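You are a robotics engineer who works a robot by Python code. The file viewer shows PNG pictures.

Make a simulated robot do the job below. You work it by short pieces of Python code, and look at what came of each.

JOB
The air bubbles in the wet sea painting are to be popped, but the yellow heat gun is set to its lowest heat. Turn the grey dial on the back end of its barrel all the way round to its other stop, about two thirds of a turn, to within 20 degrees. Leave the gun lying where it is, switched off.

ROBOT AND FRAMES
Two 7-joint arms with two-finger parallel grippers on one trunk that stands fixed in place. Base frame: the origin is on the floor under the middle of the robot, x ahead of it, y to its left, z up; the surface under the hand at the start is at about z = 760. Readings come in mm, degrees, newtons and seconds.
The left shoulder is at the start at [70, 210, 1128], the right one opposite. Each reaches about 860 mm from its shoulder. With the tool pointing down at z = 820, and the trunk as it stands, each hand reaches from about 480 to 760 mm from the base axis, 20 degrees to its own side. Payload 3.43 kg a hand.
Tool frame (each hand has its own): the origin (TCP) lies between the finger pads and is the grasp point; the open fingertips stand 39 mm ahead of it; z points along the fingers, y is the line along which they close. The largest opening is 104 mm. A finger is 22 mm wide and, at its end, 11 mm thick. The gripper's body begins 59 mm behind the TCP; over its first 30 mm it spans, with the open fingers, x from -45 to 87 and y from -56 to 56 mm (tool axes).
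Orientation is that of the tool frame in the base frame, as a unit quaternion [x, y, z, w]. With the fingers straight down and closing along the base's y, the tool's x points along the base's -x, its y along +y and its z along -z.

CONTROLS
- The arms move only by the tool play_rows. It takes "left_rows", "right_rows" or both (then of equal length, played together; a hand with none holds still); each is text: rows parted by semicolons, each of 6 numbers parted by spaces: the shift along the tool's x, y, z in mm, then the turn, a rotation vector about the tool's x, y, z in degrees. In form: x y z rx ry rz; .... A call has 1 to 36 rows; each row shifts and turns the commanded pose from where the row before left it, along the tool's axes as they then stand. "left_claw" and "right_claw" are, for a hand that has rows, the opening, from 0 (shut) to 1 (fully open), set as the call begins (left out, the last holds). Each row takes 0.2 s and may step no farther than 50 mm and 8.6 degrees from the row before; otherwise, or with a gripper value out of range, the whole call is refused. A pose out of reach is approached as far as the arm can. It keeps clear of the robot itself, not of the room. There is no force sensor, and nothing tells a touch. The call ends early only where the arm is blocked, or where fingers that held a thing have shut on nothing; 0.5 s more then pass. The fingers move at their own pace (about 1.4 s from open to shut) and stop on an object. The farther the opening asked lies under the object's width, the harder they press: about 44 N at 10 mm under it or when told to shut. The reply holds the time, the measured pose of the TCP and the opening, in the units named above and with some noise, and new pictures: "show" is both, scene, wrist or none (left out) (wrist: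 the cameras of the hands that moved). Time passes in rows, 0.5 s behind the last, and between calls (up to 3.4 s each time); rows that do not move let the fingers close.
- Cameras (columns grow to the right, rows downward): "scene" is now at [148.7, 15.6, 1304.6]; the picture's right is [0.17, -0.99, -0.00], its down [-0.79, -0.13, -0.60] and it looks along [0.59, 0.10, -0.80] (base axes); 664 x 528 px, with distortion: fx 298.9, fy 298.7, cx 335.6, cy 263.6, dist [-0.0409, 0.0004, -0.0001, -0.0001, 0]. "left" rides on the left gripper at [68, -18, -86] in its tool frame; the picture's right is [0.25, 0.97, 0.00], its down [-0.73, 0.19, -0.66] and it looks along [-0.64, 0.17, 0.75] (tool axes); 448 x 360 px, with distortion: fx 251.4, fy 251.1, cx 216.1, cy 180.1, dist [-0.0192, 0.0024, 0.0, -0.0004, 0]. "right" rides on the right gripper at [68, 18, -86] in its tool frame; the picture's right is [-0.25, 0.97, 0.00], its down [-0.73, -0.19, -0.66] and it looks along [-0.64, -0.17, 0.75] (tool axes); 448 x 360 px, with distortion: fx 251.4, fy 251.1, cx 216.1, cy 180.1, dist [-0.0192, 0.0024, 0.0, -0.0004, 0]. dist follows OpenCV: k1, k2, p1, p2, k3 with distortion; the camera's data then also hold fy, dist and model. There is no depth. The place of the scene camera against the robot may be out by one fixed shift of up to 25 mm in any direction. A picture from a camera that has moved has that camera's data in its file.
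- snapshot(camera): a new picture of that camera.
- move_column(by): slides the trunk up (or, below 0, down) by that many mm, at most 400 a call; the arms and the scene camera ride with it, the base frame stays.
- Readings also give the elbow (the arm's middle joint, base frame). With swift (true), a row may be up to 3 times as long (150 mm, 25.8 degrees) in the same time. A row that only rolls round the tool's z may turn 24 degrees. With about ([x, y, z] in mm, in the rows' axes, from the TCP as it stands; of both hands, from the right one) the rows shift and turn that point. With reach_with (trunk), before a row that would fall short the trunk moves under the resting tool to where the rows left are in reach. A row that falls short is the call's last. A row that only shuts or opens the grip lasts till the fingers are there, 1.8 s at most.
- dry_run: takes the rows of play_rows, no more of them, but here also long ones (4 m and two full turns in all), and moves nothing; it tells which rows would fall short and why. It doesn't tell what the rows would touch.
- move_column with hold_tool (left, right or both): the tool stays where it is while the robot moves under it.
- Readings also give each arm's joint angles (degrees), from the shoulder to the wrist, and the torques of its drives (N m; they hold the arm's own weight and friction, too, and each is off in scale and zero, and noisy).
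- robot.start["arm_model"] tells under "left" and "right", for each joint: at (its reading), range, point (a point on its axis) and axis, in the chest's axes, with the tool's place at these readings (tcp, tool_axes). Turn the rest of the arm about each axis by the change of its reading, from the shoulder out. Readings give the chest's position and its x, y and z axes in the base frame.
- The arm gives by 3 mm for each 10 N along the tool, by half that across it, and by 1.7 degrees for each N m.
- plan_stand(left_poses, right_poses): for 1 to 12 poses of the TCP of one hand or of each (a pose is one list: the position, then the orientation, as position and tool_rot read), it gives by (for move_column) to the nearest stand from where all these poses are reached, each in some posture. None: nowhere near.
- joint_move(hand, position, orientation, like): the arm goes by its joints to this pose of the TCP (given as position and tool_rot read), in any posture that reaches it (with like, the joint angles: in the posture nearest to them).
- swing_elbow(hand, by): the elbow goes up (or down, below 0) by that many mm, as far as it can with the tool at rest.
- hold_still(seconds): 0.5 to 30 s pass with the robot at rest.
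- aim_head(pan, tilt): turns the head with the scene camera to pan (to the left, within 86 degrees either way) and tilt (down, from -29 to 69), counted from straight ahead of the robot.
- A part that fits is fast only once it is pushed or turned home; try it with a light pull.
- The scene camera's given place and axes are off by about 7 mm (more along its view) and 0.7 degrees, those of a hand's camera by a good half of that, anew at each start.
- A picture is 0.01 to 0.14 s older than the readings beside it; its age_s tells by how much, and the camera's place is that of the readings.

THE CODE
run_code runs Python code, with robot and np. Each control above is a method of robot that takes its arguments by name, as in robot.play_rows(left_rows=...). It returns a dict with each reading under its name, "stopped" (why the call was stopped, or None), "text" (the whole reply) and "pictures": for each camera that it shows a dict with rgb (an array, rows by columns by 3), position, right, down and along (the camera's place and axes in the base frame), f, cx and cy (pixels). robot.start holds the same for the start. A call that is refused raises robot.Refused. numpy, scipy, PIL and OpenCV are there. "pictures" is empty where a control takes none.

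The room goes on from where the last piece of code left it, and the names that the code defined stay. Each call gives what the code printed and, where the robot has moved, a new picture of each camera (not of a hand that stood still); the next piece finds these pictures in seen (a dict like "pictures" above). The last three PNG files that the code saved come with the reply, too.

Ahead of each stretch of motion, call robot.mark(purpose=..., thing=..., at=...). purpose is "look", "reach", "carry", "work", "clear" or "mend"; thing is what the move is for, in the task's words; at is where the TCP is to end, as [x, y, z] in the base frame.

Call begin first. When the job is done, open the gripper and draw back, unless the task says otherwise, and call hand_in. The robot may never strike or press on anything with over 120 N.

Request:
begin()

```text
The code runs in /workdir/runs/start0.
time: 0.0
left_position: [488.7, 176.7, 980.6]
left_tool_rot: [0.0, 1.0, 0.0, -0.001]
left_gripper_width: 103.7
left_joint angles: [116.7, 31.6, -104.3, 106.4, -83.7, 21.5, 163.2]
left_joint torques: [16.8, -1.15, 7.28, -1.3, 0.04, 0.09, -0.04]
left_elbow: [357.7, 369.5, 1263.7]
right_position: [450.6, -177.5, 966.1]
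right_tool_rot: [-0.001, 1.0, 0.0, 0.0]
right_gripper_width: 103.9
right_joint angles: [114.7, 34.8, -101.0, 117.3, -83.7, 19.2, 171.7]
right_joint torques: [12.99, -3.77, 5.5, -3.16, -0.05, 0.18, 0.17]
right_elbow: [353.9, -388.9, 1250.3]
trunk travel left (down, up): [-623.0, 317.0]
chest position: [5.7, 0.6, 1127.6]
chest axes: [[1.0, -0.0002, -0.0042], [0.0002, 1.0, 0.0], [0.0042, 0.0, 1.0]]
head pan, tilt: [9.5, 52.7]
at 0 s; pictures: scene, right, left
```

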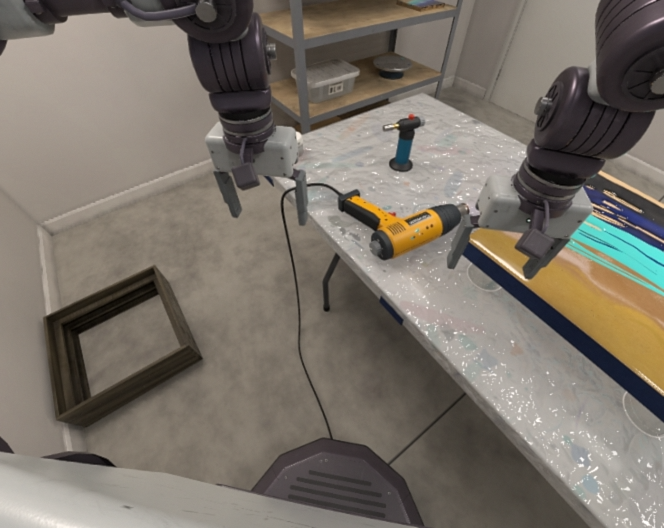

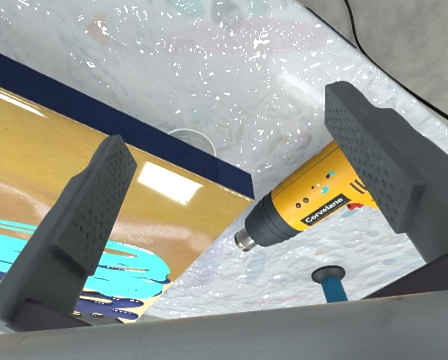

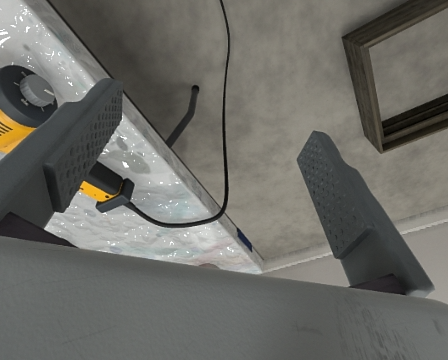

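```python
import cv2, json
from PIL import Image
S=robot.start
print(S.keys())
for k,v in S['pictures'].items():
    print(k,{a:b for a,b in v.items() if a!='rgb'})
print(S['arm_model'])
def crop(p,x0,y0,x1,y1,s,name):
    im=p['rgb'] if isinstance(p,dict) else p
    c=cv2.resize(np.asarray(im)[y0:y1,x0:x1].astype(np.uint8),None,fx=s,fy=s,interpolation=cv2.INTER_CUBIC)
    Image.fromarray(c).save(name)
crop(S['pictures']['scene'],320,170,490,290,6,'a.png')
crop(S['pictures']['left'],0,40,150,220,6,'b.png')
crop(S['pictures']['right'],220,120,400,280,5,'c.png')
```

```text
dict_keys(['stopped', 'text', 'time', 'left_position', 'left_tool_rot', 'left_gripper_width', 'left_joint angles', 'left_joint torques', 'left_elbow', 'right_position', 'right_tool_rot', 'right_gripper_width', 'right_joint angles', 'right_joint torques', 'right_elbow', 'trunk travel left (down, up)', 'chest position', 'chest axes', 'head pan, tilt', 'pictures', 'arm_model'])
scene {'position': array([ 148.7,   15.6, 1304.6]), 'right': array([ 1.650e-01, -9.863e-01, -7.000e-04]), 'down': array([-0.7869, -0.1312, -0.6029]), 'along': array([ 0.5946,  0.1001, -0.7978]), 'f': 298.9, 'cx': 335.6, 'cy': 263.6, 'fy': 298.7, 'dist': array([-0.0409,  0.0004, -0.0001, -0.0001,  0.    ]), 'model': 'radial', 'age_s': 0.098}
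right {'position': array([ 384. , -159.3, 1053.1]), 'right': array([ 2.528e-01,  9.675e-01, -9.000e-04]), 'down': array([ 0.7308, -0.1903,  0.6556]), 'along': array([ 0.6341, -0.1664, -0.7551]), 'f': 251.4, 'cx': 216.1, 'cy': 180.1, 'fy': 251.1, 'dist': array([-0.0192,  0.0024,  0.    , -0.0004,  0.    ]), 'model': 'radial', 'age_s': 0.073}
left {'position': array([ 420.3,  159. , 1067.7]), 'right': array([-0.2517,  0.9678, -0.0014]), 'down': array([0.7304, 0.1908, 0.6558]), 'along': array([ 0.6349,  0.1641, -0.755 ]), 'f': 251.4, 'cx': 216.1, 'cy': 180.1, 'fy': 251.1, 'dist': array([-0.0192,  0.0024,  0.    , -0.0004,  0.    ]), 'model': 'radial', 'age_s': 0.093}
{'left': {'at': [116.69, 31.59, -104.29, 106.41, -83.71, 21.49, 163.16], 'range': [[-66.0, 170.0], [-23.0, 147.0], [-147.0, 147.0], [2.0, 144.0], [-84.0, 84.0], [-115.0, 115.0], [-172.0, 172.0]], 'point': [[65.3, 138.9, 0.5], [65.3, 209.6, 0.5], [146.2, 265.4, 41.6], [352.1, 370.6, 137.8], [452.0, 169.0, 126.9], [479.0, 177.0, 56.6], [479.4, 177.0, 1.6]], 'axis': [[0.0, -1.0, 0.0], [-0.4528, 0.0, 0.8916], [-0.7595, -0.5238, -0.3857], [0.3235, 0.2103, -0.9226], [-0.888, -0.2693, -0.3728], [-0.2894, 0.9572, -0.0021], [-0.0072, 0.0, 1.0]], 'slides': [False, False, False, False, False, False, False], 'tcp': [480.5, 177.0, -142.9], 'tool_axes': [[-1.0, 0.0003, -0.0072], [0.0003, 1.0, 0.0], [0.0072, 0.0, -1.0]]}, 'right': {'at': [114.7, 34.79, -101.03, 117.31, -83.67, 19.24, 171.65], 'range': [[-66.0, 170.0], [-23.0, 147.0], [-147.0, 147.0], [2.0, 144.0], [-84.0, 84.0], [-115.0, 115.0], [-172.0, 172.0]], 'point': [[65.3, -138.8, 0.5], [65.3, -209.5, 0.5], [144.6, -270.2, 37.4], [347.6, -387.6, 125.4], [416.3, -173.6, 112.6], [441.5, -177.2, 41.3], [441.9, -177.3, -13.7]], 'axis': [[0.0, -1.0, 0.0], [0.4217, 0.0, -0.9067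], [0.7447, -0.5705, 0.3464], [-0.3149, 0.1572, 0.936], [0.9317, -0.1371, 0.3365], [0.1454, 0.9894, 0.0005], [0.0074, -0.0005, -1.0]], 'slides': [False, False, False, False, False, False, False], 'tcp': [442.9, -177.3, -158.2], 'tool_axes': [[-1.0, 0.0002, -0.0074], [0.0002, 1.0, -0.0005], [0.0074, -0.0005, -1.0]]}}
at 0 s; pictures: a.png, b.png, c.png
```

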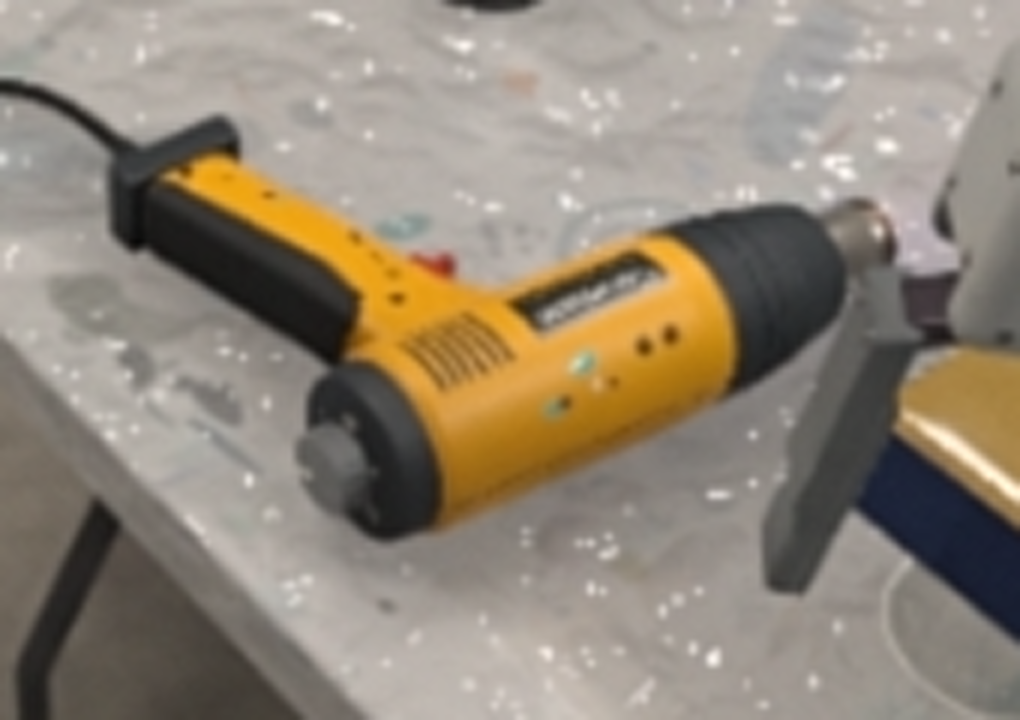

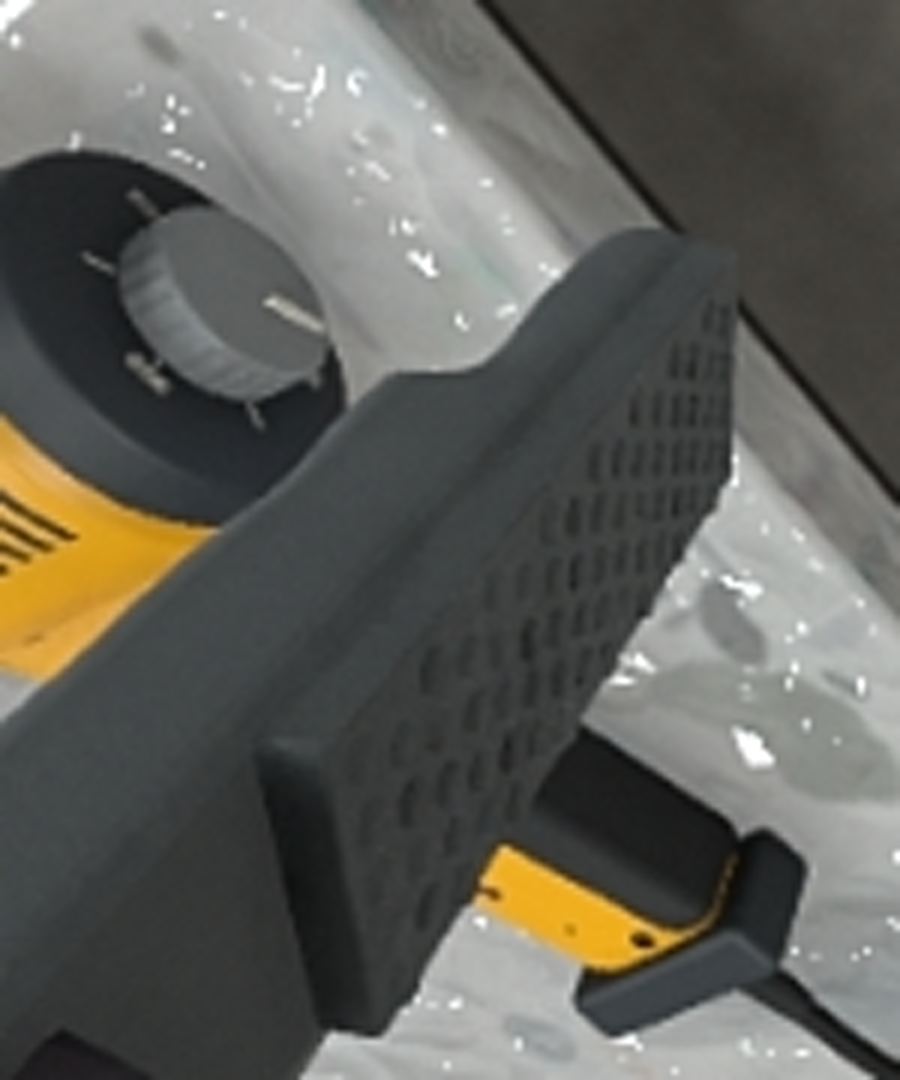

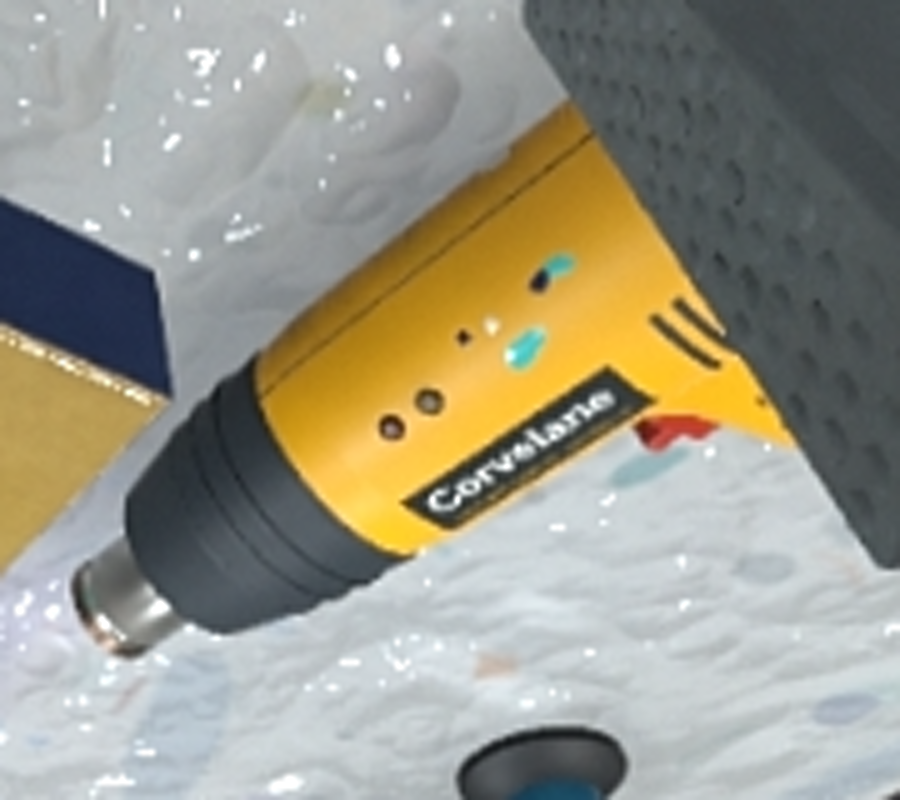

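```python
from scipy.spatial.transform import Rotation as Rot
from scipy.optimize import least_squares
np.set_printoptions(precision=3,suppress=True,linewidth=150)
def KD(p): return np.array([[p['f'],0,p['cx']],[0,p.get('fy',p['f']),p['cy']],[0,0,1.]]),np.array(p['dist'],float)
def Rc(p):
    M=np.array([p['right'],p['down'],p['along']],float).T
    u,s,vt=np.linalg.svd(M); return u@vt
def ray(p,uv):
    K,D=KD(p); x=cv2.undistortPoints(np.array([[uv]],float),K,D)[0,0]
    d=Rc(p)@np.array([x[0],x[1],1]); return np.array(p['position'],float),d/np.linalg.norm(d)
def proj(p,X):
    K,D=KD(p); X=np.atleast_2d(X).astype(float); c=(X-p['position'])@Rc(p)
    return cv2.projectPoints(c,np.zeros(3),np.zeros(3),K,D)[0][:,0]
def onz(p,uv,z):
    o,d=ray(p,uv); return o+d*(z-o[2])/d[2]
def tri(*obs):
    A=np.zeros((3,3));b=np.zeros(3);rs=[ray(p,uv) for p,uv in obs]
    for o,d in rs:
        M=np.eye(3)-np.outer(d,d);A+=M;b+=M@o
    X=np.linalg.solve(A,b)
    return X,[np.linalg.norm(np.cross(X-o,d)) for o,d in rs]
def un(x0,y0,s,u,v): return (x0+(u+.5)/s-.5,y0+(v+.5)/s-.5)
P0=S['pictures'];sc,lf,rt=P0['scene'],P0['left'],P0['right']
a=lambda u,v:(sc,un(320,170,6,u,v)); b=lambda u,v:(lf,un(0,40,6,u,v)); c=lambda u,v:(rt,un(220,120,5,u,v))
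print('dial face',tri(a(320,470),b(247,288)))
print('screw1',tri(a(645,346),c(429,402)))
print('screw2',tri(a(671,335),c(391,427)))
print('teal',tri(a(582,363),c(524,349)))
print('label c',tri(a(667,274),c(402,503)))
print('label c',tri(a(535,334),c(610,366)))
print('label c',tri(a(508,302),c(656,401)))
print('label c',tri(a(640,248),c(452,531)))
print('handle screw',tri(a(185,172),b(642,940)))
print('handle screw',tri(a(270,194),b(490,892)))
print('handle corner',tri(a(222,117),b(612,1035)))
for uv in [(308,214),(380,294),(465,390),(590,520)]: print('edge',onz(sc,uv,760))
for uv in [(48,0),(108,75),(262,266)]: print('edge L',onz(lf,uv,760))
snaps={k:[robot.snapshot(camera=k) for i in range(6)] for k in ['scene','left','right']}
print(snaps['scene'][0].keys())
```

```text
dial face (array([561.213,   7.144, 816.401]), [np.float64(4.7884003644320074), np.float64(4.788400364431956)])
screw1 (array([ 634.953, -107.163,  828.517]), [np.float64(0.7945832412799754), np.float64(0.7945832412802013)])
screw2 (array([ 642.743, -116.93 ,  827.959]), [np.float64(0.9026635553686745), np.float64(0.9026635553689005)])
teal (array([621.529, -84.064, 829.074]), [np.float64(0.9721241913857965), np.float64(0.9721241913856762)])
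label c (array([ 673.371, -115.731,  829.414]), [np.float64(1.2326614196786747), np.float64(1.232661419678605)])
label c (array([626.653, -65.676, 835.28 ]), [np.float64(1.3152505029847747), np.float64(1.3152505029846167)])
label c (array([638.879, -55.08 , 838.011]), [np.float64(1.205124988464313), np.float64(1.2051249884642816)])
label c (array([ 679.166, -104.25 ,  836.321]), [np.float64(0.6819972971586316), np.float64(0.681997297158332)])
handle screw (array([698.813,  73.041, 824.874]), [np.float64(5.6362240900353955), np.float64(5.636224090035254)])
handle screw (array([695.672,  38.388, 821.233]), [np.float64(5.581519963693161), np.float64(5.581519963693043)])
handle corner (array([743.797,  62.778, 817.803]), [np.float64(5.701860958878747), np.float64(5.7018609588788)])
edge [703.228 181.983 760.   ]
edge [490.235 -22.438 760.   ]
edge [ 318.083 -185.347  760.   ]
edge [ 156.883 -355.17   760.   ]
edge L [488.572   1.06  760.   ]
edge L [550.51   58.986 760.   ]
edge L [907.484 395.121 760.   ]
dict_keys(['stopped', 'text', 'taken', 'pictures'])
at 0 s; pictures: none, as the robot has not moved
```

```python
def avg(cam,n=6):
    ps=[robot.snapshot(camera=cam)['pictures'][cam] for i in range(n)]
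    return avgp(ps)
def avgp(ps):
    q=dict(ps[0]); q['rgb']=np.mean([np.asarray(p['rgb'],float) for p in ps],0).round().astype(np.uint8)
    for k in ['position','right','down','along']: q[k]=np.mean([p[k] for p in ps],0)
    return q
A0={k:avgp([s['pictures'][k] for s in snaps[k]]) for k in snaps}
for s in snaps['left']: print(s['pictures']['left']['position'],s['pictures']['left']['along'],s['text'])
crop(A0['left'],0,55,75,135,13,'a.png')
crop(A0['left'],0,0,448,360,3,'b.png')
crop(A0['scene'],355,215,425,275,15,'c.png')
```

```text
[ 420.3  159.  1067.7] [ 0.635  0.164 -0.755] taken
[ 420.3  159.  1067.7] [ 0.635  0.164 -0.755] taken
[ 420.3  159.  1067.7] [ 0.635  0.164 -0.755] taken
[ 420.3  159.  1067.7] [ 0.635  0.164 -0.755] taken
[ 420.3  159.  1067.7] [ 0.635  0.164 -0.755] taken
[ 420.3  159.  1067.7] [ 0.635  0.164 -0.755] taken
at 0 s; pictures: a.png, b.png, c.png
```

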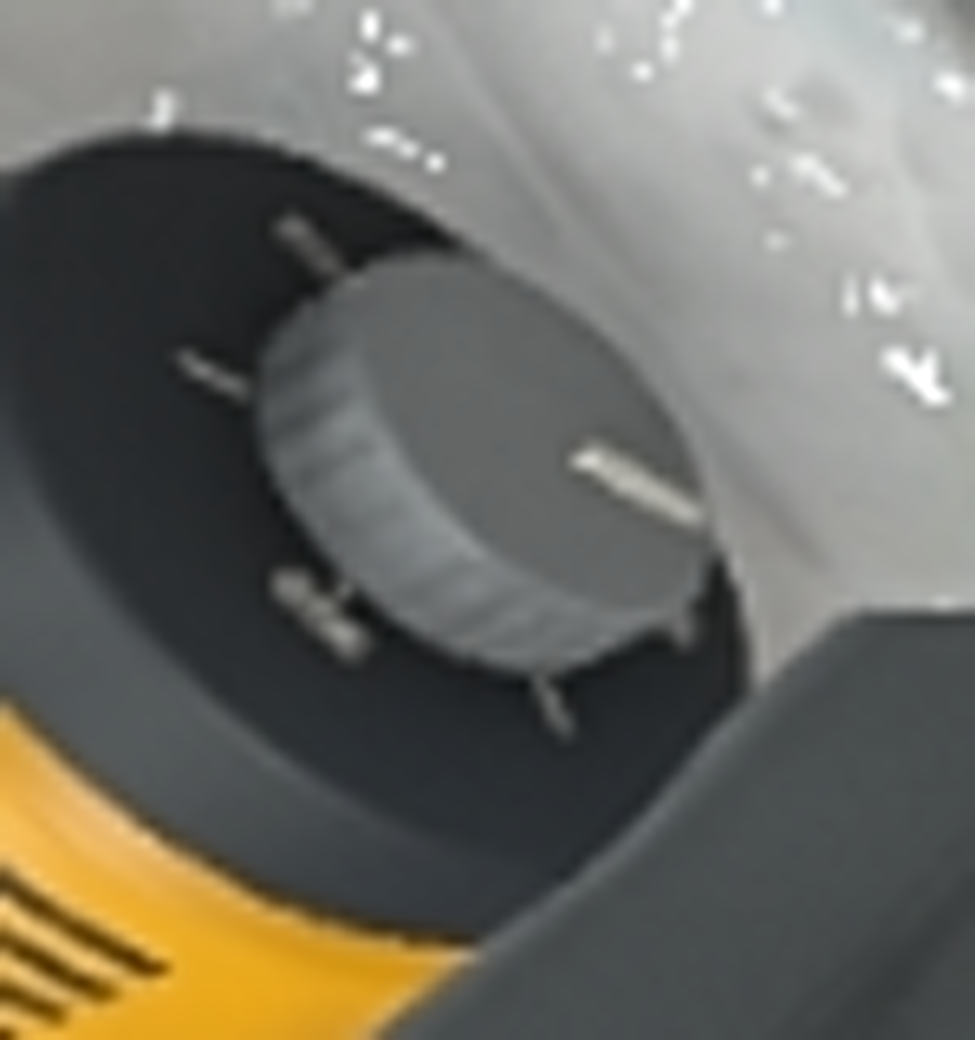

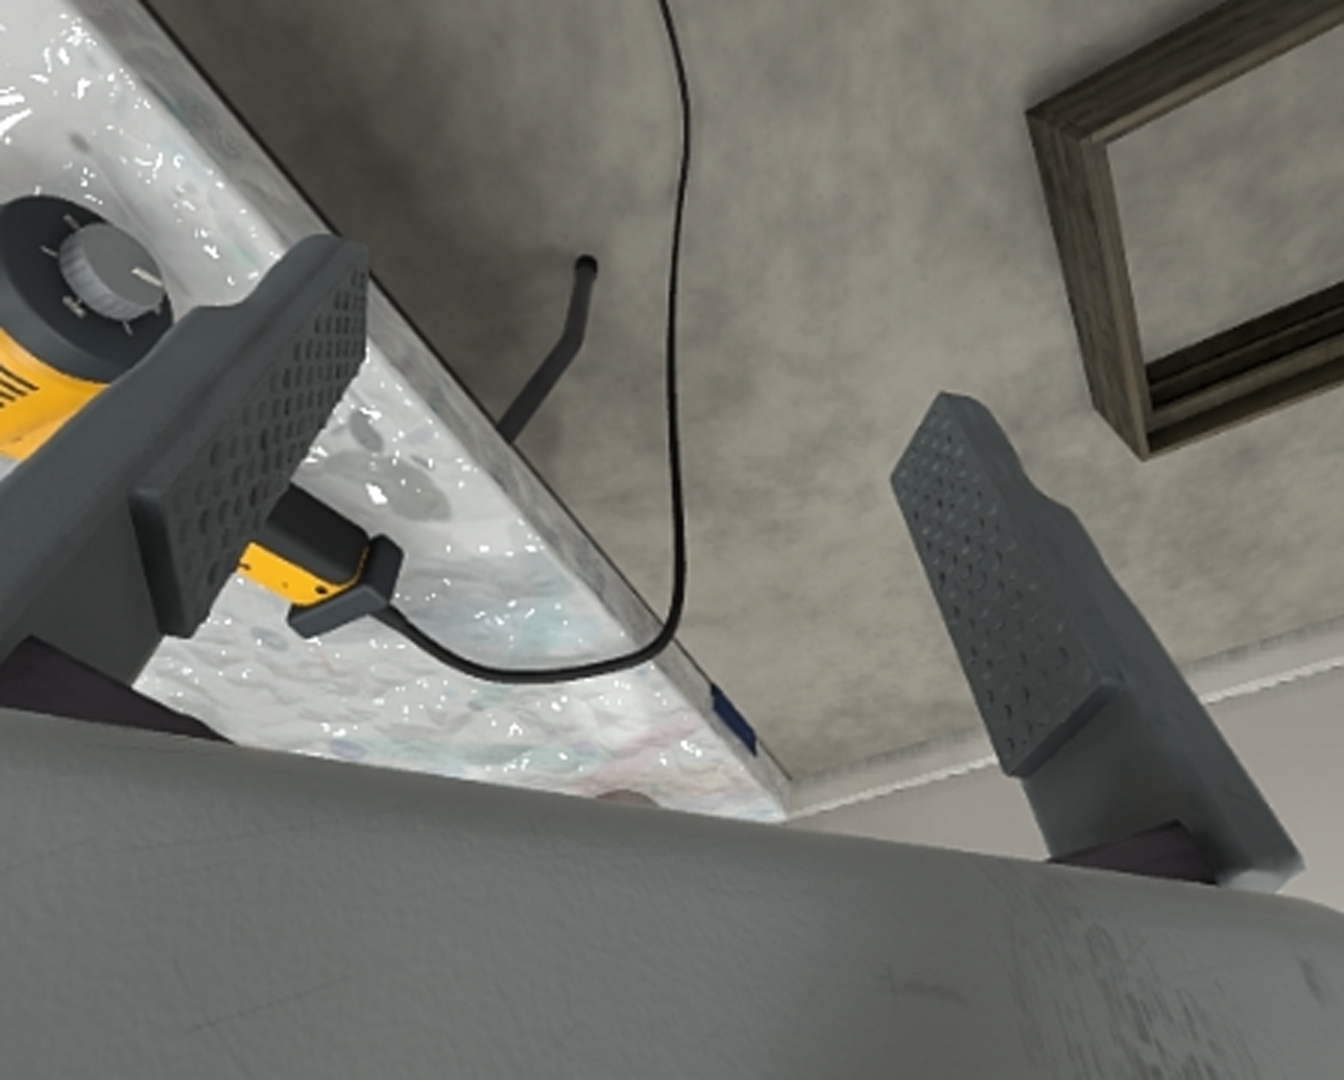

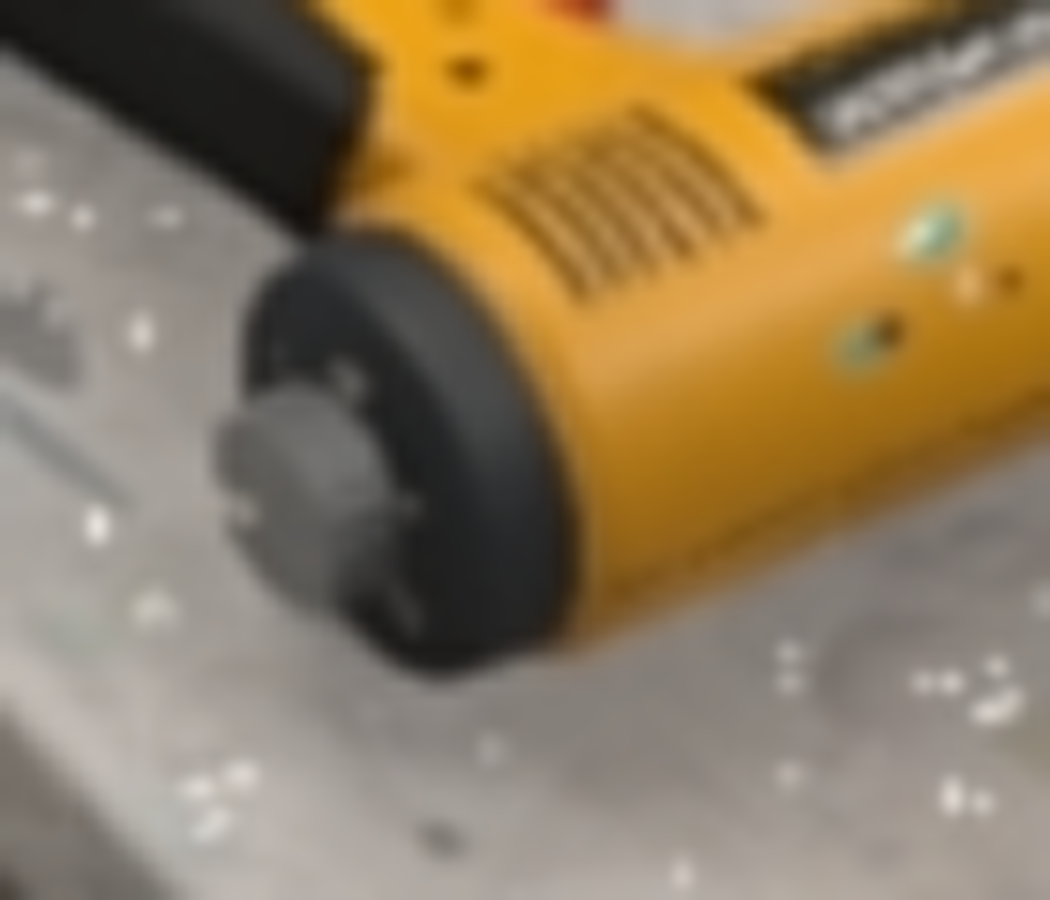

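```python
def plane(o1,o2):
    p,uv=o1; o,d1=ray(p,uv); _,d2=ray(*o2); n=np.cross(d1,d2); return o,n/np.linalg.norm(n)
for nm,pl in [('scene low',plane(a(445,527),a(735,388))),('scene top',plane(a(500,293),a(650,230))),('right seam',plane(c(265,395),c(592,134))),('right label',plane(c(402,503),c(610,366)))]:
    d=np.cross(pl[1],[0,0,1]);d/=np.linalg.norm(d);print(nm,d,np.degrees(np.arctan(d[1]/d[0])))
print('nozzle',tri(a(872,232),c(100,612)))
def FK(hand,q,chest=None,full=False):
    m=S['arm_model'][hand]; R=np.eye(3);t=np.zeros(3);pts=[]
    for i in range(7):
        ax=np.array(m['axis'][i]);ax=ax/np.linalg.norm(ax);p=np.array(m['point'][i])
        pts.append(R@p+t)
        Ri=Rot.from_rotvec(ax*np.radians(q[i]-m['at'][i])).as_matrix()
        t=R@(p-Ri@p)+t;R=R@Ri
    cp=np.array((chest or S)['chest position']);ca=np.array((chest or S)['chest axes']).T
    P=ca@(R@np.array(m['tcp'])+t)+cp;Rt=ca@R@np.array(m['tool_axes']).T
    if full: return P,Rt,[ca@p+cp for p in pts]
    return P,Rt
def IK(hand,P,R,q0,chest=None,w=0.02):
    rg=np.array(S['arm_model'][hand]['range'])
    def f(q):
        p,r=FK(hand,q,chest); return np.r_[p-P,300*Rot.from_matrix(R.T@r).as_rotvec(),w*(q-q0)]
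    s=least_squares(f,np.clip(q0,rg[:,0]+.1,rg[:,1]-.1),bounds=(rg[:,0],rg[:,1]))
    return s.x,np.linalg.norm(s.fun[:6])
def toolR(yaw,roll,pitch=0):
    # tool z along yaw (pitch>0: down); roll 0: tool x (camera side) up; roll>0 clockwise seen along z
    y,p=np.radians([yaw,pitch]); z=np.array([np.cos(y)*np.cos(p),np.sin(y)*np.cos(p),-np.sin(p)])
    x=np.array([0,0,1.])-z*z[2];x/=np.linalg.norm(x)
    return np.array([x,np.cross(z,x),z]).T@Rot.from_euler('z',roll,degrees=True).as_matrix()
qL=np.array(S['left_joint angles'])
D0=np.array([560,5,803.])
for roll in [-180,-150,-120,-90,-60,-30,0,30,60,90,120,150]:
    R=toolR(-48,roll)
    out=[]
    for back in [100,32]:
        q,e=IK('left',D0-R[:,2]*back,R,qL); out.append((q.round(),round(e,1)))
    print(roll,out,FK('left',q,full=True)[2][3])
```

```text
scene low [-0.63   0.776  0.   ] -50.93697983336994
scene top [-0.621  0.784  0.   ] -51.62025401073901
right seam [ 0.627 -0.779  0.   ] -51.16859201769519
right label [ 0.611 -0.792  0.   ] -52.36528589283324
nozzle (array([ 763.181, -215.252,  785.853]), [np.float64(1.0858402420118676), np.float64(1.085840242011861)])
-180 [(array([ 41.,  48., -98., 107.,  38.,   2.,  48.]), np.float64(0.0)), (array([ 45.,  39., -97.,  99.,  35.,  -2.,  52.]), np.float64(0.0))] [278.021 410.809 918.209]
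-150 [(array([  87.,    2., -147.,  125.,  -72., -115.,  172.]), np.float64(114.0)), (array([  86.,   -4., -147.,  116.,  -69., -115.,  172.]), np.float64(112.7))] [ 421.747  169.09  1079.381]
-120 [(array([  87.,    1., -147.,  120.,  -84., -115.,  159.]), np.float64(101.9)), (array([  85.,   -4., -147.,  110.,  -84., -115.,  163.]), np.float64(90.4))] [ 420.514  166.76  1072.936]
-90 [(array([  87.,    1., -147.,  120.,  -84., -115.,  129.]), np.float64(101.9)), (array([  85.,   -4., -147.,  110.,  -84., -115.,  133.]), np.float64(90.4))] [ 420.519  166.766 1072.96 ]
-60 [(array([  87.,    1., -147.,  120.,  -84., -115.,   99.]), np.float64(101.9)), (array([  85.,   -4., -147.,  110.,  -84., -115.,  103.]), np.float64(90.4))] [ 420.522  166.764 1072.983]
-30 [(array([ 14., -23.,  54.,  72., -84., -18., 172.]), np.float64(115.0)), (array([ 24., -23.,  59.,  61., -84., -29., 172.]), np.float64(79.4))] [223.694  95.269 826.958]
0 [(array([  6., -16.,  39.,  93., -84., -13., 172.]), np.float64(40.5)), (array([ 14., -22.,  41.,  89., -84., -24., 172.]), np.float64(11.6))] [173.919  95.512 806.429]
30 [(array([ -2.,  19.,  -8., 107., -36.,   2., 172.]), np.float64(0.0)), (array([  7.,  18., -21., 100., -27.,   0., 172.]), np.float64(0.0))] [143.073 310.722 793.559]
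60 [(array([ 32.,  49., -83., 108.,  28.,   3., 165.]), np.float64(0.0)), (array([ 33.,  39., -76., 100.,  20.,   1., 164.]), np.float64(0.0))] [236.87  408.53  882.489]
90 [(array([ 34.,  49., -87., 107.,  31.,   3., 136.]), np.float64(0.0)), (array([ 36.,  39., -82., 100.,  25.,   0., 137.]), np.float64(0.0))] [248.568 410.833 892.763]
120 [(array([ 37.,  49., -91., 107.,  33.,   3., 107.]), np.float64(0.0)), (array([ 39.,  39., -87.,  99.,  28.,  -0., 108.]), np.float64(0.0))] [259.119 411.761 901.941]
150 [(array([ 39.,  49., -94., 107.,  36.,   2.,  77.]), np.float64(0.0)), (array([ 43.,  39., -92.,  99.,  32.,  -1.,  80.]), np.float64(0.0))] [268.864 411.685 910.354]
at 0 s; pictures: none, as the robot has not moved
```

```python
def pose(r,hand='left'): return np.array(r[hand+'_position'],float),Rot.from_quat(r[hand+'_tool_rot']).as_matrix()
Pl,Rl=pose(S)
print(Rl.T@(lf['position']-Pl),Rl.T@Rc(lf))
def crop2(p,x0,y0,x1,y1,s,name,pts=None,gain=1,gamma=1,grid=0,lines=None):
    im=np.asarray(p['rgb'] if isinstance(p,dict) else p)[y0:y1,x0:x1].astype(np.float32)
    im=np.clip(255*(np.clip(cv2.resize(im,None,fx=s,fy=s,interpolation=cv2.INTER_CUBIC),0,255)/255)**gamma*gain,0,255).astype(np.uint8).copy()
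    f=lambda u,v:(int(round((u-x0+.5)*s-.5)),int(round((v-y0+.5)*s-.5)))
    if pts is not None:
        for u,v in pts: cv2.circle(im,f(u,v),2,(255,0,0),-1)
    if lines is not None:
        for L in lines: cv2.polylines(im,[np.array([f(u,v) for u,v in L],np.int32)],False,(0,255,0),1,cv2.LINE_AA)
    Image.fromarray(im).save(name)
pts=[Pl+Rl@np.array([x,y,z]) for x in(-11,11) for y in(-51.9,51.9) for z in(39,0,-20)]
crop2(A0['left'],20,65,140,225,7,'a.png',proj(lf,pts),gain=1.8)
crop2(A0['left'],280,120,400,270,7,'b.png',proj(lf,pts),gain=1.8)
crop2(A0['scene'],190,100,330,240,7,'c.png',proj(sc,pts),gain=1.2)
```

```text
[ 68.574 -17.7   -86.963] [[ 0.252 -0.729 -0.636]
 [ 0.968  0.191  0.164]
 [ 0.002 -0.657  0.754]]
at 0 s; pictures: a.png, b.png, c.png
```

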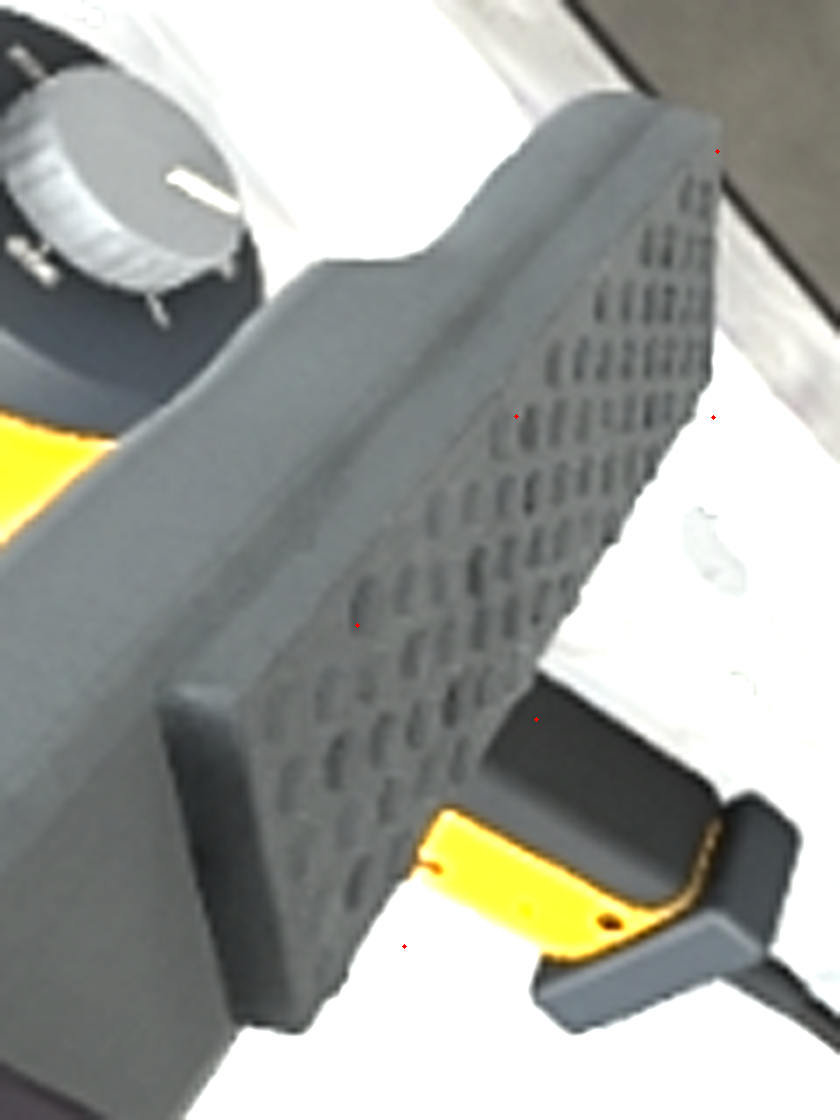

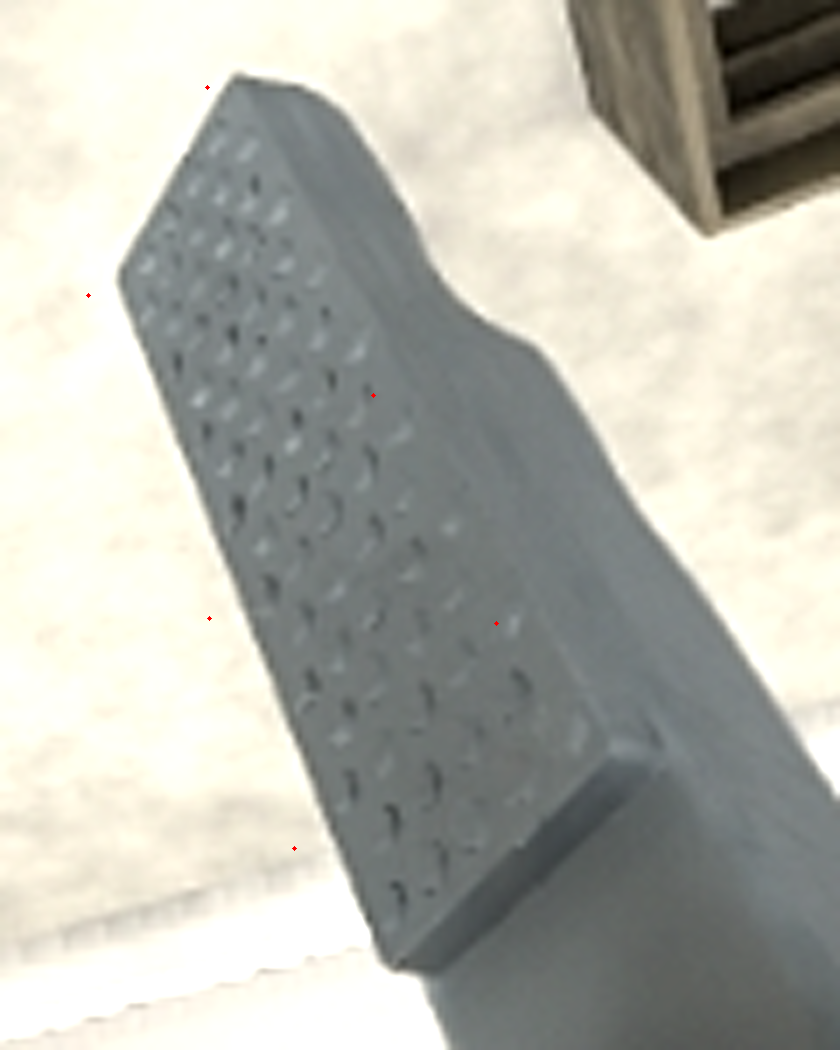

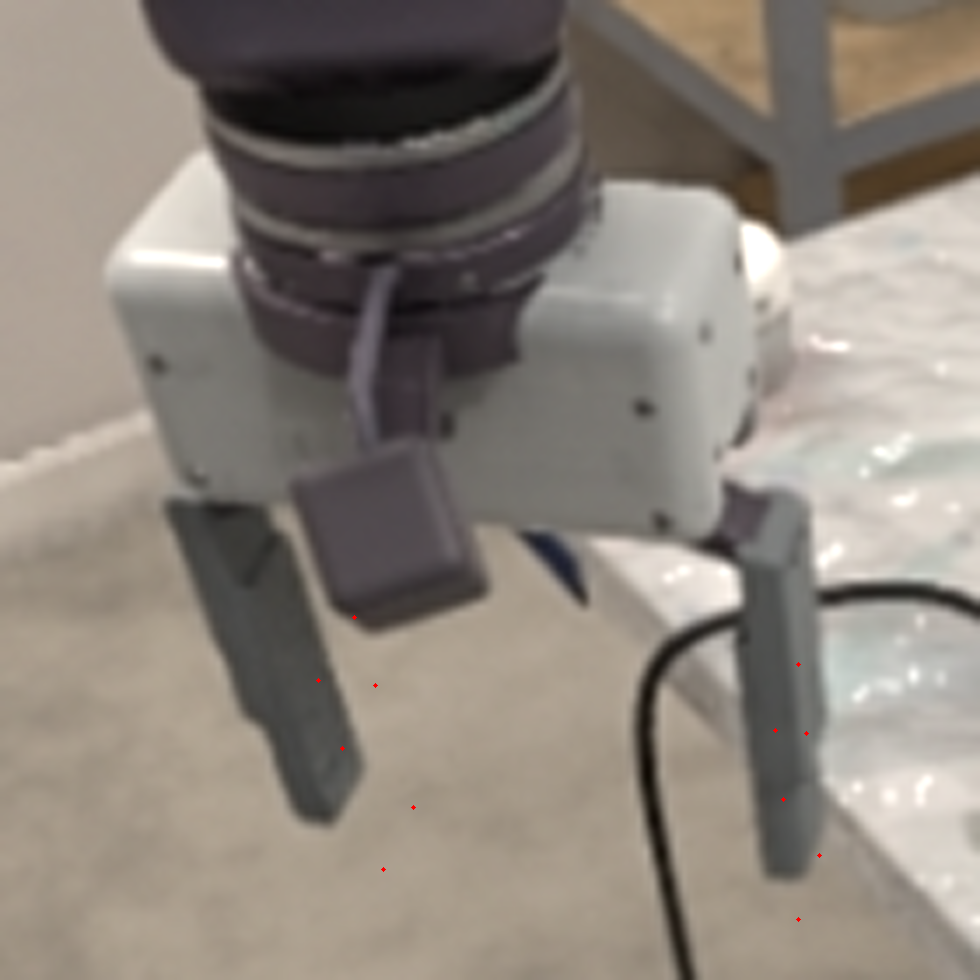

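```python
Pr,Rr=pose(S,'right')
pts=[Pr+Rr@np.array([x,y,z]) for x in(-11,11) for y in(-51.9,51.9) for z in(39,-26)]
crop2(A0['right'],35,120,155,290,6,'a.png',proj(rt,pts),gain=1.8)
crop2(A0['right'],315,70,435,245,6,'b.png',proj(rt,pts),gain=1.8)
crop2(A0['scene'],435,200,565,300,8,'c.png',proj(sc,pts),gain=1.2)
```

```text
at 0 s; pictures: a.png, b.png, c.png
```

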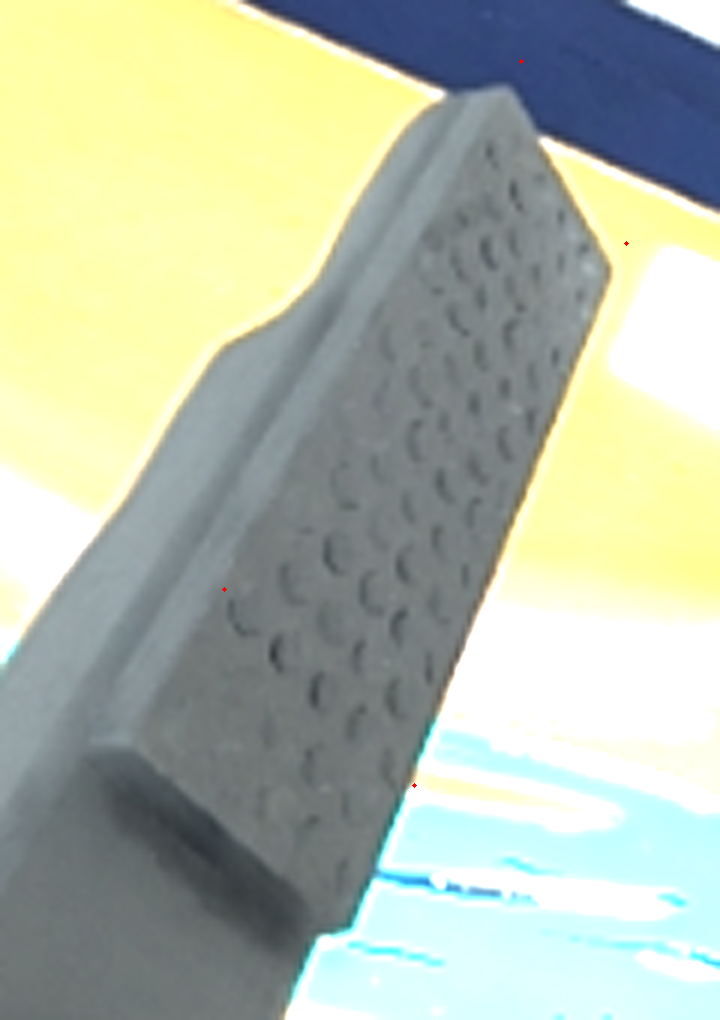

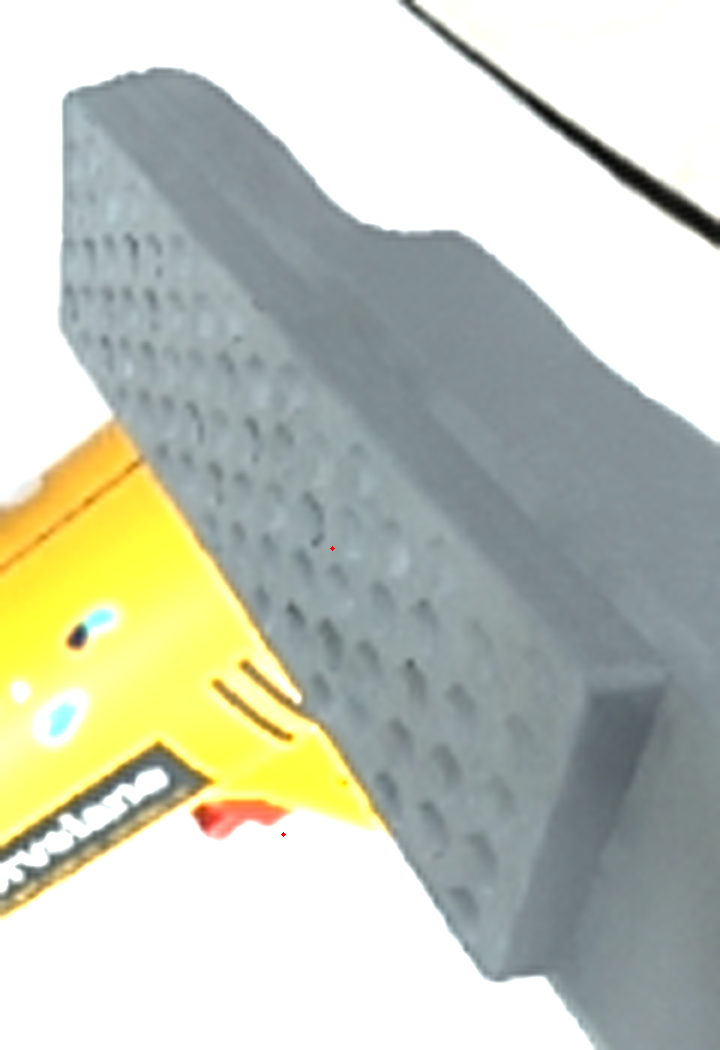

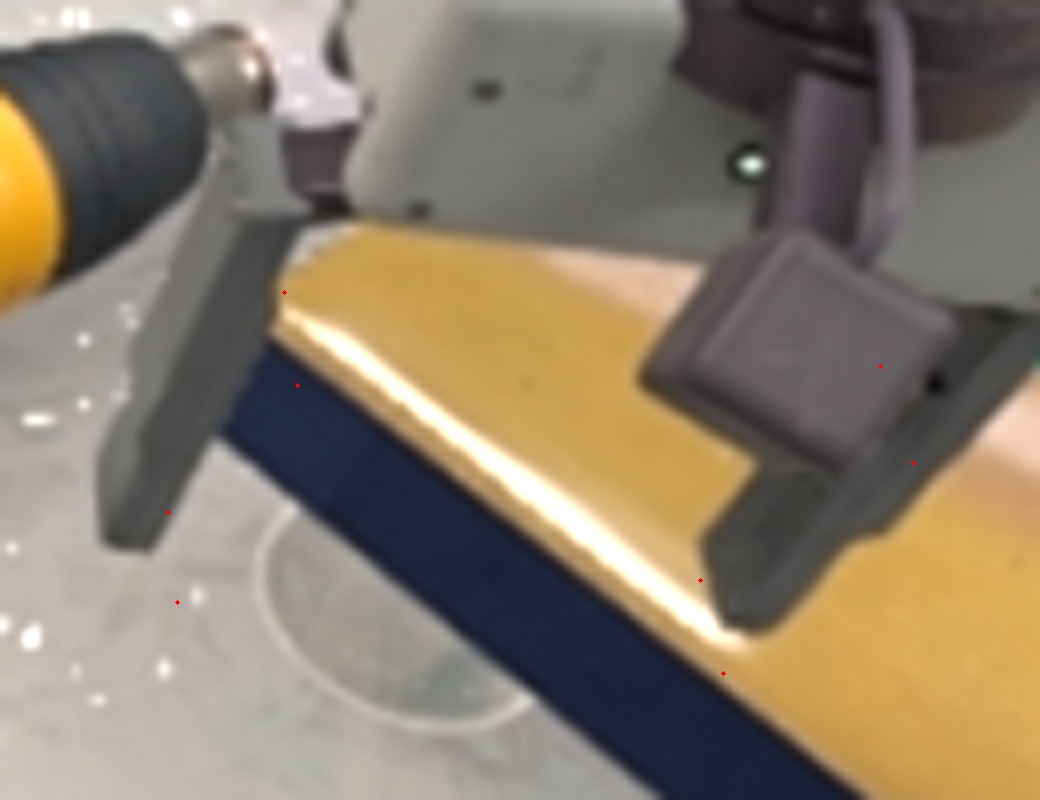

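```python
def adj(p,d):
    # d: shift (cam axes, mm), turn (cam axes, deg)
    R=Rc(p); q=dict(p); q['position']=np.array(p['position'])+R@d[:3]
    R2=R@Rot.from_rotvec(d[3:6],degrees=True).as_matrix()
    q['right'],q['down'],q['along']=R2.T; return q
# finger obs: (cam name, pic, uv, hand pose, width, sx, sy, tip?)
FO=[]
L=(Pl,Rl);Rp=(Pr,Rr)
for uv,sx,tip in [((720,122),1,1),((712,380),-1,1),((238,705),1,0),((312,1032),-1,0)]: FO.append(('left',lf,un(20,65,7,*uv),L,103.8,sx,-1,tip))
for uv,sx,tip in [((236,70),1,1),((117,277),-1,1),((614,748),1,0),((387,966),-1,0)]: FO.append(('left',lf,un(280,120,7,*uv),L,103.8,sx,1,tip))
for uv,sx,tip in [((508,84),1,1),((612,268),-1,1),((136,745),1,0),((350,930),-1,0)]: FO.append(('right',rt,un(35,120,6,*uv),Rp,103.8,sx,-1,tip))
for uv,sx,tip in [((65,95),1,1),((61,328),-1,1),((588,682),1,0),((488,981),-1,0)]: FO.append(('right',rt,un(315,70,6,*uv),Rp,103.8,sx,1,tip))
FO+=[('scene',sc,un(190,100,7,331,828),L,103.8,1,1,1),('scene',sc,un(190,100,7,365,768),L,103.8,-1,1,1),('scene',sc,un(190,100,7,764,879),L,103.8,1,-1,1),
     ('scene',sc,un(435,200,8,151,554),Rp,103.8,1,1,1),('scene',sc,un(435,200,8,724,630),Rp,103.8,1,-1,1),('scene',sc,un(435,200,8,699,538),Rp,103.8,-1,-1,1)]
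a2=lambda u,v:(sc,un(355,215,15,u,v)); b2=lambda u,v:(lf,un(0,55,13,u,v))
PT={'ptr':[('scene',)+a2(240,512),('left',)+b2(637,485)],
 'top':[('scene',)+a2(347,378),('left',)+b2(320,613)],
 't60':[('scene',)+a2(408,503),('left',)+b2(210,373)],
 't120':[('scene',)+a2(403,607),('left',)+b2(303,243)],
 'spot':[('scene',)+a2(440,838),('left',)+b(160,47)],
 'blot':[('scene',)+a(135,365),('left',)+b(732,622)],
 'hs1':[('scene',)+a(185,172),('left',)+b(642,940)],'hs2':[('scene',)+a(270,194),('left',)+b(490,892)],
 's1':[('scene',)+a(645,346),('right',)+c(429,402)],'s2':[('scene',)+a(671,335),('right',)+c(391,427)],
 'teal':[('scene',)+a2(932,232),('right',)+c(524,349)],'dark':[('scene',)+a2(888,332),('right',)+c(540,281)],
 'l1':[('scene',)+a(667,274),('right',)+c(402,503)],'l2':[('scene',)+a2(822,160),('right',)+c(610,366)],
 'l3':[('scene',)+a2(742,80),('right',)+c(656,401)],'l4':[('scene',)+a(640,248),('right',)+c(452,531)],
 'noz':[('scene',)+a(872,232),('right',)+c(100,612)]}
CI={'scene':0,'left':6,'right':12}
def BA(verbose=True):
    names=list(PT)
    X0=np.array([tri(*[o[1:] for o in PT[n]])[0] for n in names])
    def f(x):
        r=[]
        hw,zt,zb,dy=x[18:22]
        for cn,p,uv,(P,R),w,sx,sy,tip in FO:
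            r+=list((proj(adj(p,x[CI[cn]:CI[cn]+6]),P+R@np.array([sx*hw,sy*(w/2+dy),zt if tip else zb]))[0]-uv)/.5)
        for i,n in enumerate(names):
            for cn,p,uv in PT[n]: r+=list((proj(adj(p,x[CI[cn]:CI[cn]+6]),x[22+3*i:25+3*i])[0]-uv)/(.4 if n!='noz' else 1.5))
        r+=list(x[0:3]/15)+list(x[3:6]/.6)+list(x[6:9]/3)+list(x[9:12]/.35)+list(x[12:15]/3)+list(x[15:18]/.35)
        r+=[(hw-11)/.5,(zt-39)/.5,dy/.3]
        return np.array(r)
    s=least_squares(f,np.r_[np.zeros(18),11,39,-33,0,X0.ravel()],loss='soft_l1')
    x=s.x; cov=np.linalg.inv(s.jac.T@s.jac); sd=np.sqrt(np.diag(cov))
    if verbose:
        for k in CI: print(k,x[CI[k]:CI[k]+6],sd[CI[k]:CI[k]+6])
        print(x[18:22],'rms',np.sqrt(np.mean(s.fun**2)),np.abs(s.fun).max())
        for i,n in enumerate(names): print(n,x[22+3*i:25+3*i],sd[22+3*i:25+3*i])
    return {k:x[CI[k]:CI[k]+6] for k in CI},{n:x[22+3*i:25+3*i] for i,n in enumerate(names)},s
CAL,XP,s=BA()
print(s.fun[:44].round(1))
```

```text
scene [ 7.664  8.755 10.727  0.069  0.036  0.08 ] [3.411 2.007 1.103 0.21  0.343 0.102]
left [-0.679  2.362  1.223  0.206 -0.179 -0.384] [0.457 0.549 1.132 0.153 0.195 0.088]
right [-2.819 -3.589  9.214  0.053  0.051 -0.356] [0.44  0.502 1.069 0.138 0.199 0.1  ]
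[ 10.526  38.893 -29.971   0.857] rms 0.5727996466706925 3.071179885640454
ptr [575.83    1.672 792.05 ] [1.861 1.179 2.847]
top [579.212 -10.329 818.515] [1.708 1.038 2.346]
t60 [565.54  -20.946 809.002] [1.618 1.056 2.358]
t120 [561.327 -22.746 791.499] [1.636 1.081 2.494]
spot [545.132 -33.25  759.818] [1.612 1.15  2.73 ]
blot [646.709  75.009 762.161] [3.42  1.074 4.363]
hs1 [718.314  65.942 802.998] [4.695 1.227 4.306]
hs2 [711.674  30.184 802.431] [4.056 1.392 3.817]
s1 [ 625.01  -112.337  827.942] [3.323 0.738 3.182]
s2 [ 631.749 -121.724  828.022] [3.582 0.738 3.355]
teal [612.882 -90.093 827.551] [2.793 0.766 2.839]
dark [597.665 -85.106 821.758] [2.526 0.761 2.772]
l1 [ 660.311 -120.443  829.821] [4.124 0.799 3.493]
l2 [616.161 -72.973 834.722] [2.658 0.815 2.616]
l3 [631.114 -61.398 834.466] [2.783 0.88  2.626]
l4 [ 666.561 -109.412  836.139] [3.906 0.808 3.219]
noz [ 736.696 -213.294  795.806] [20.74   4.955 15.503]
[-0.2 -0.7  0.5 -0.2  0.6  0.7 -1.6  0.4 -0.1  1.   0.2 -0.2 -0.2 -0.5  0.1 -0.4 -0.   0.7  0.7  0.4 -0.5 -1.4  0.4  0.6  0.1 -1.2 -0.4  0.2  0.2
  0.7 -0.3 -0.6  0.4 -0.1 -0.4  0.  -0.4 -0.2  0.6  0.5 -0.4 -0.3  0.   0.4]
at 0 s; pictures: none, as the robot has not moved
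```

```python
lfc,scc,rtc=adj(A0['left'],CAL['left']),adj(A0['scene'],CAL['scene']),adj(A0['right'],CAL['right'])
def onplane(p,uv,X,n):
    o,d=ray(p,uv); return o+d*((X-o)@n)/(d@n)
for uv in [(600,92),(560,105),(430,250),(325,260),(200,385),(115,440)]:
    print('finger outline',Rl.T@(onplane(lfc,un(20,65,7,*uv),Pl+Rl[:,0]*10.5,Rl[:,0])-Pl))
for uv in [(308,214),(380,294),(465,390),(590,520),a(0,338)[1],a(365,718)[1]]: print('edge',onz(scc,uv,760))
for uv in [b(350,0)[1],b(560,250)[1],(215,216),(262,273)]: print('edge L',onz(lfc,uv,760))
# dial model fit in left start picture
def circ(C,R,r,t=None):
    t=np.linspace(0,2*np.pi,181) if t is None else np.radians(np.atleast_1d(t))
    return C+r*(np.outer(np.cos(t),R[:,0])+np.outer(np.sin(t),R[:,1]))
Rg=toolR(-51,0)
n=Rg[:,2]
face=[(360,330),(375,395),(430,490),(520,575),(620,613),(700,585),(712,530),(690,450),(620,355),(530,285),(440,253),(380,270)]
F=np.array([Rg.T@(onplane(lfc,b2(*uv)[1],XP['ptr'],n)-XP['ptr']) for uv in face])
s=least_squares(lambda x:np.hypot(F[:,0]-x[0],F[:,1]-x[1])-x[2],[0,0,15]);print(s.x,s.fun)
C0=XP['ptr']+Rg@np.array([s.x[0],s.x[1],0]);print('C0',C0)
for nm,uv in [('ptr in',(580,457)),('ptr out',(700,513))]:
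    v=Rg.T@(onplane(lfc,b2(*uv)[1],C0,n)-C0);print(nm,np.hypot(*v[:2]),np.degrees(np.arctan2(v[1],v[0])))
for h in (10,12,14):
  for nm,uv in [('t-120',(685,640)),('t-60',(568,735)),('top',(320,613)),('t60',(180,355)),('t120',(285,225))]:
    v=Rg.T@(onplane(lfc,b2(*uv)[1],C0+h*n,n)-C0);print(h,nm,np.hypot(*v[:2]).round(1),np.degrees(np.arctan2(v[1],v[0])).round(1))
r0=s.x[2]
def overlay(p,C,Rg,r0,h=12): return [proj(p,circ(C,Rg,r0)),proj(p,circ(C+h*Rg[:,2],Rg,r0)),proj(p,circ(C+h*Rg[:,2],Rg,34)),proj(p,circ(C+(h+15)*Rg[:,2],Rg,37)),proj(p,circ(C+150*Rg[:,2],Rg,37)),proj(p,circ(C+250*Rg[:,2],Rg,14))]
crop2(lfc,0,55,75,135,12,'a.png',lines=overlay(lfc,C0,Rg,r0),gain=1.4)
crop2(scc,355,185,485,275,8,'b.png',lines=overlay(scc,C0,Rg,r0))
crop2(rtc,220,120,400,280,5,'c.png',lines=overlay(rtc,C0,Rg,r0))
```

```text
finger outline [ 10.5   -60.946  38.625]
finger outline [ 10.5   -62.396  34.941]
finger outline [ 10.5   -61.517  11.208]
finger outline [ 10.5   -65.716   7.376]
finger outline [ 10.5   -65.231  -7.455]
finger outline [ 10.5   -66.155 -13.482]
edge [691.43  169.806 760.   ]
edge [483.07  -29.345 760.   ]
edge [ 314.86  -187.868  760.   ]
edge [ 157.483 -352.986  760.   ]
edge [654.709 132.324 760.   ]
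edge [494.823 -29.327 760.   ]
edge L [527.681   3.071 760.   ]
edge L [565.804  38.645 760.   ]
edge L [766.082 244.652 760.   ]
edge L [935.175 404.432 760.   ]
[ 5.196  6.617 15.361] [-0.05  -0.38  -0.27   0.215  0.125  0.157 -0.046 -0.057 -0.29  -0.122  0.341  0.377]
C0 [570.688  -2.492 797.245]
ptr in 3.119775366130414 -123.23245578110298
ptr out 14.238644767628704 -128.4464339988107
10 t-120 20.8 -112.8
10 t-60 22.3 -58.5
10 top 22.9 -4.0
10 t60 22.5 51.5
10 t120 22.4 104.9
12 t-120 22.1 -118.4
12 t-60 21.4 -64.1
12 top 20.7 -4.8
12 t60 21.2 56.3
12 t120 23.3 110.7
14 t-120 23.6 -123.3
14 t-60 20.8 -70.0
14 top 18.6 -5.7
14 t60 20.1 61.8
14 t120 24.3 116.0
at 0 s; pictures: a.png, b.png, c.png
```

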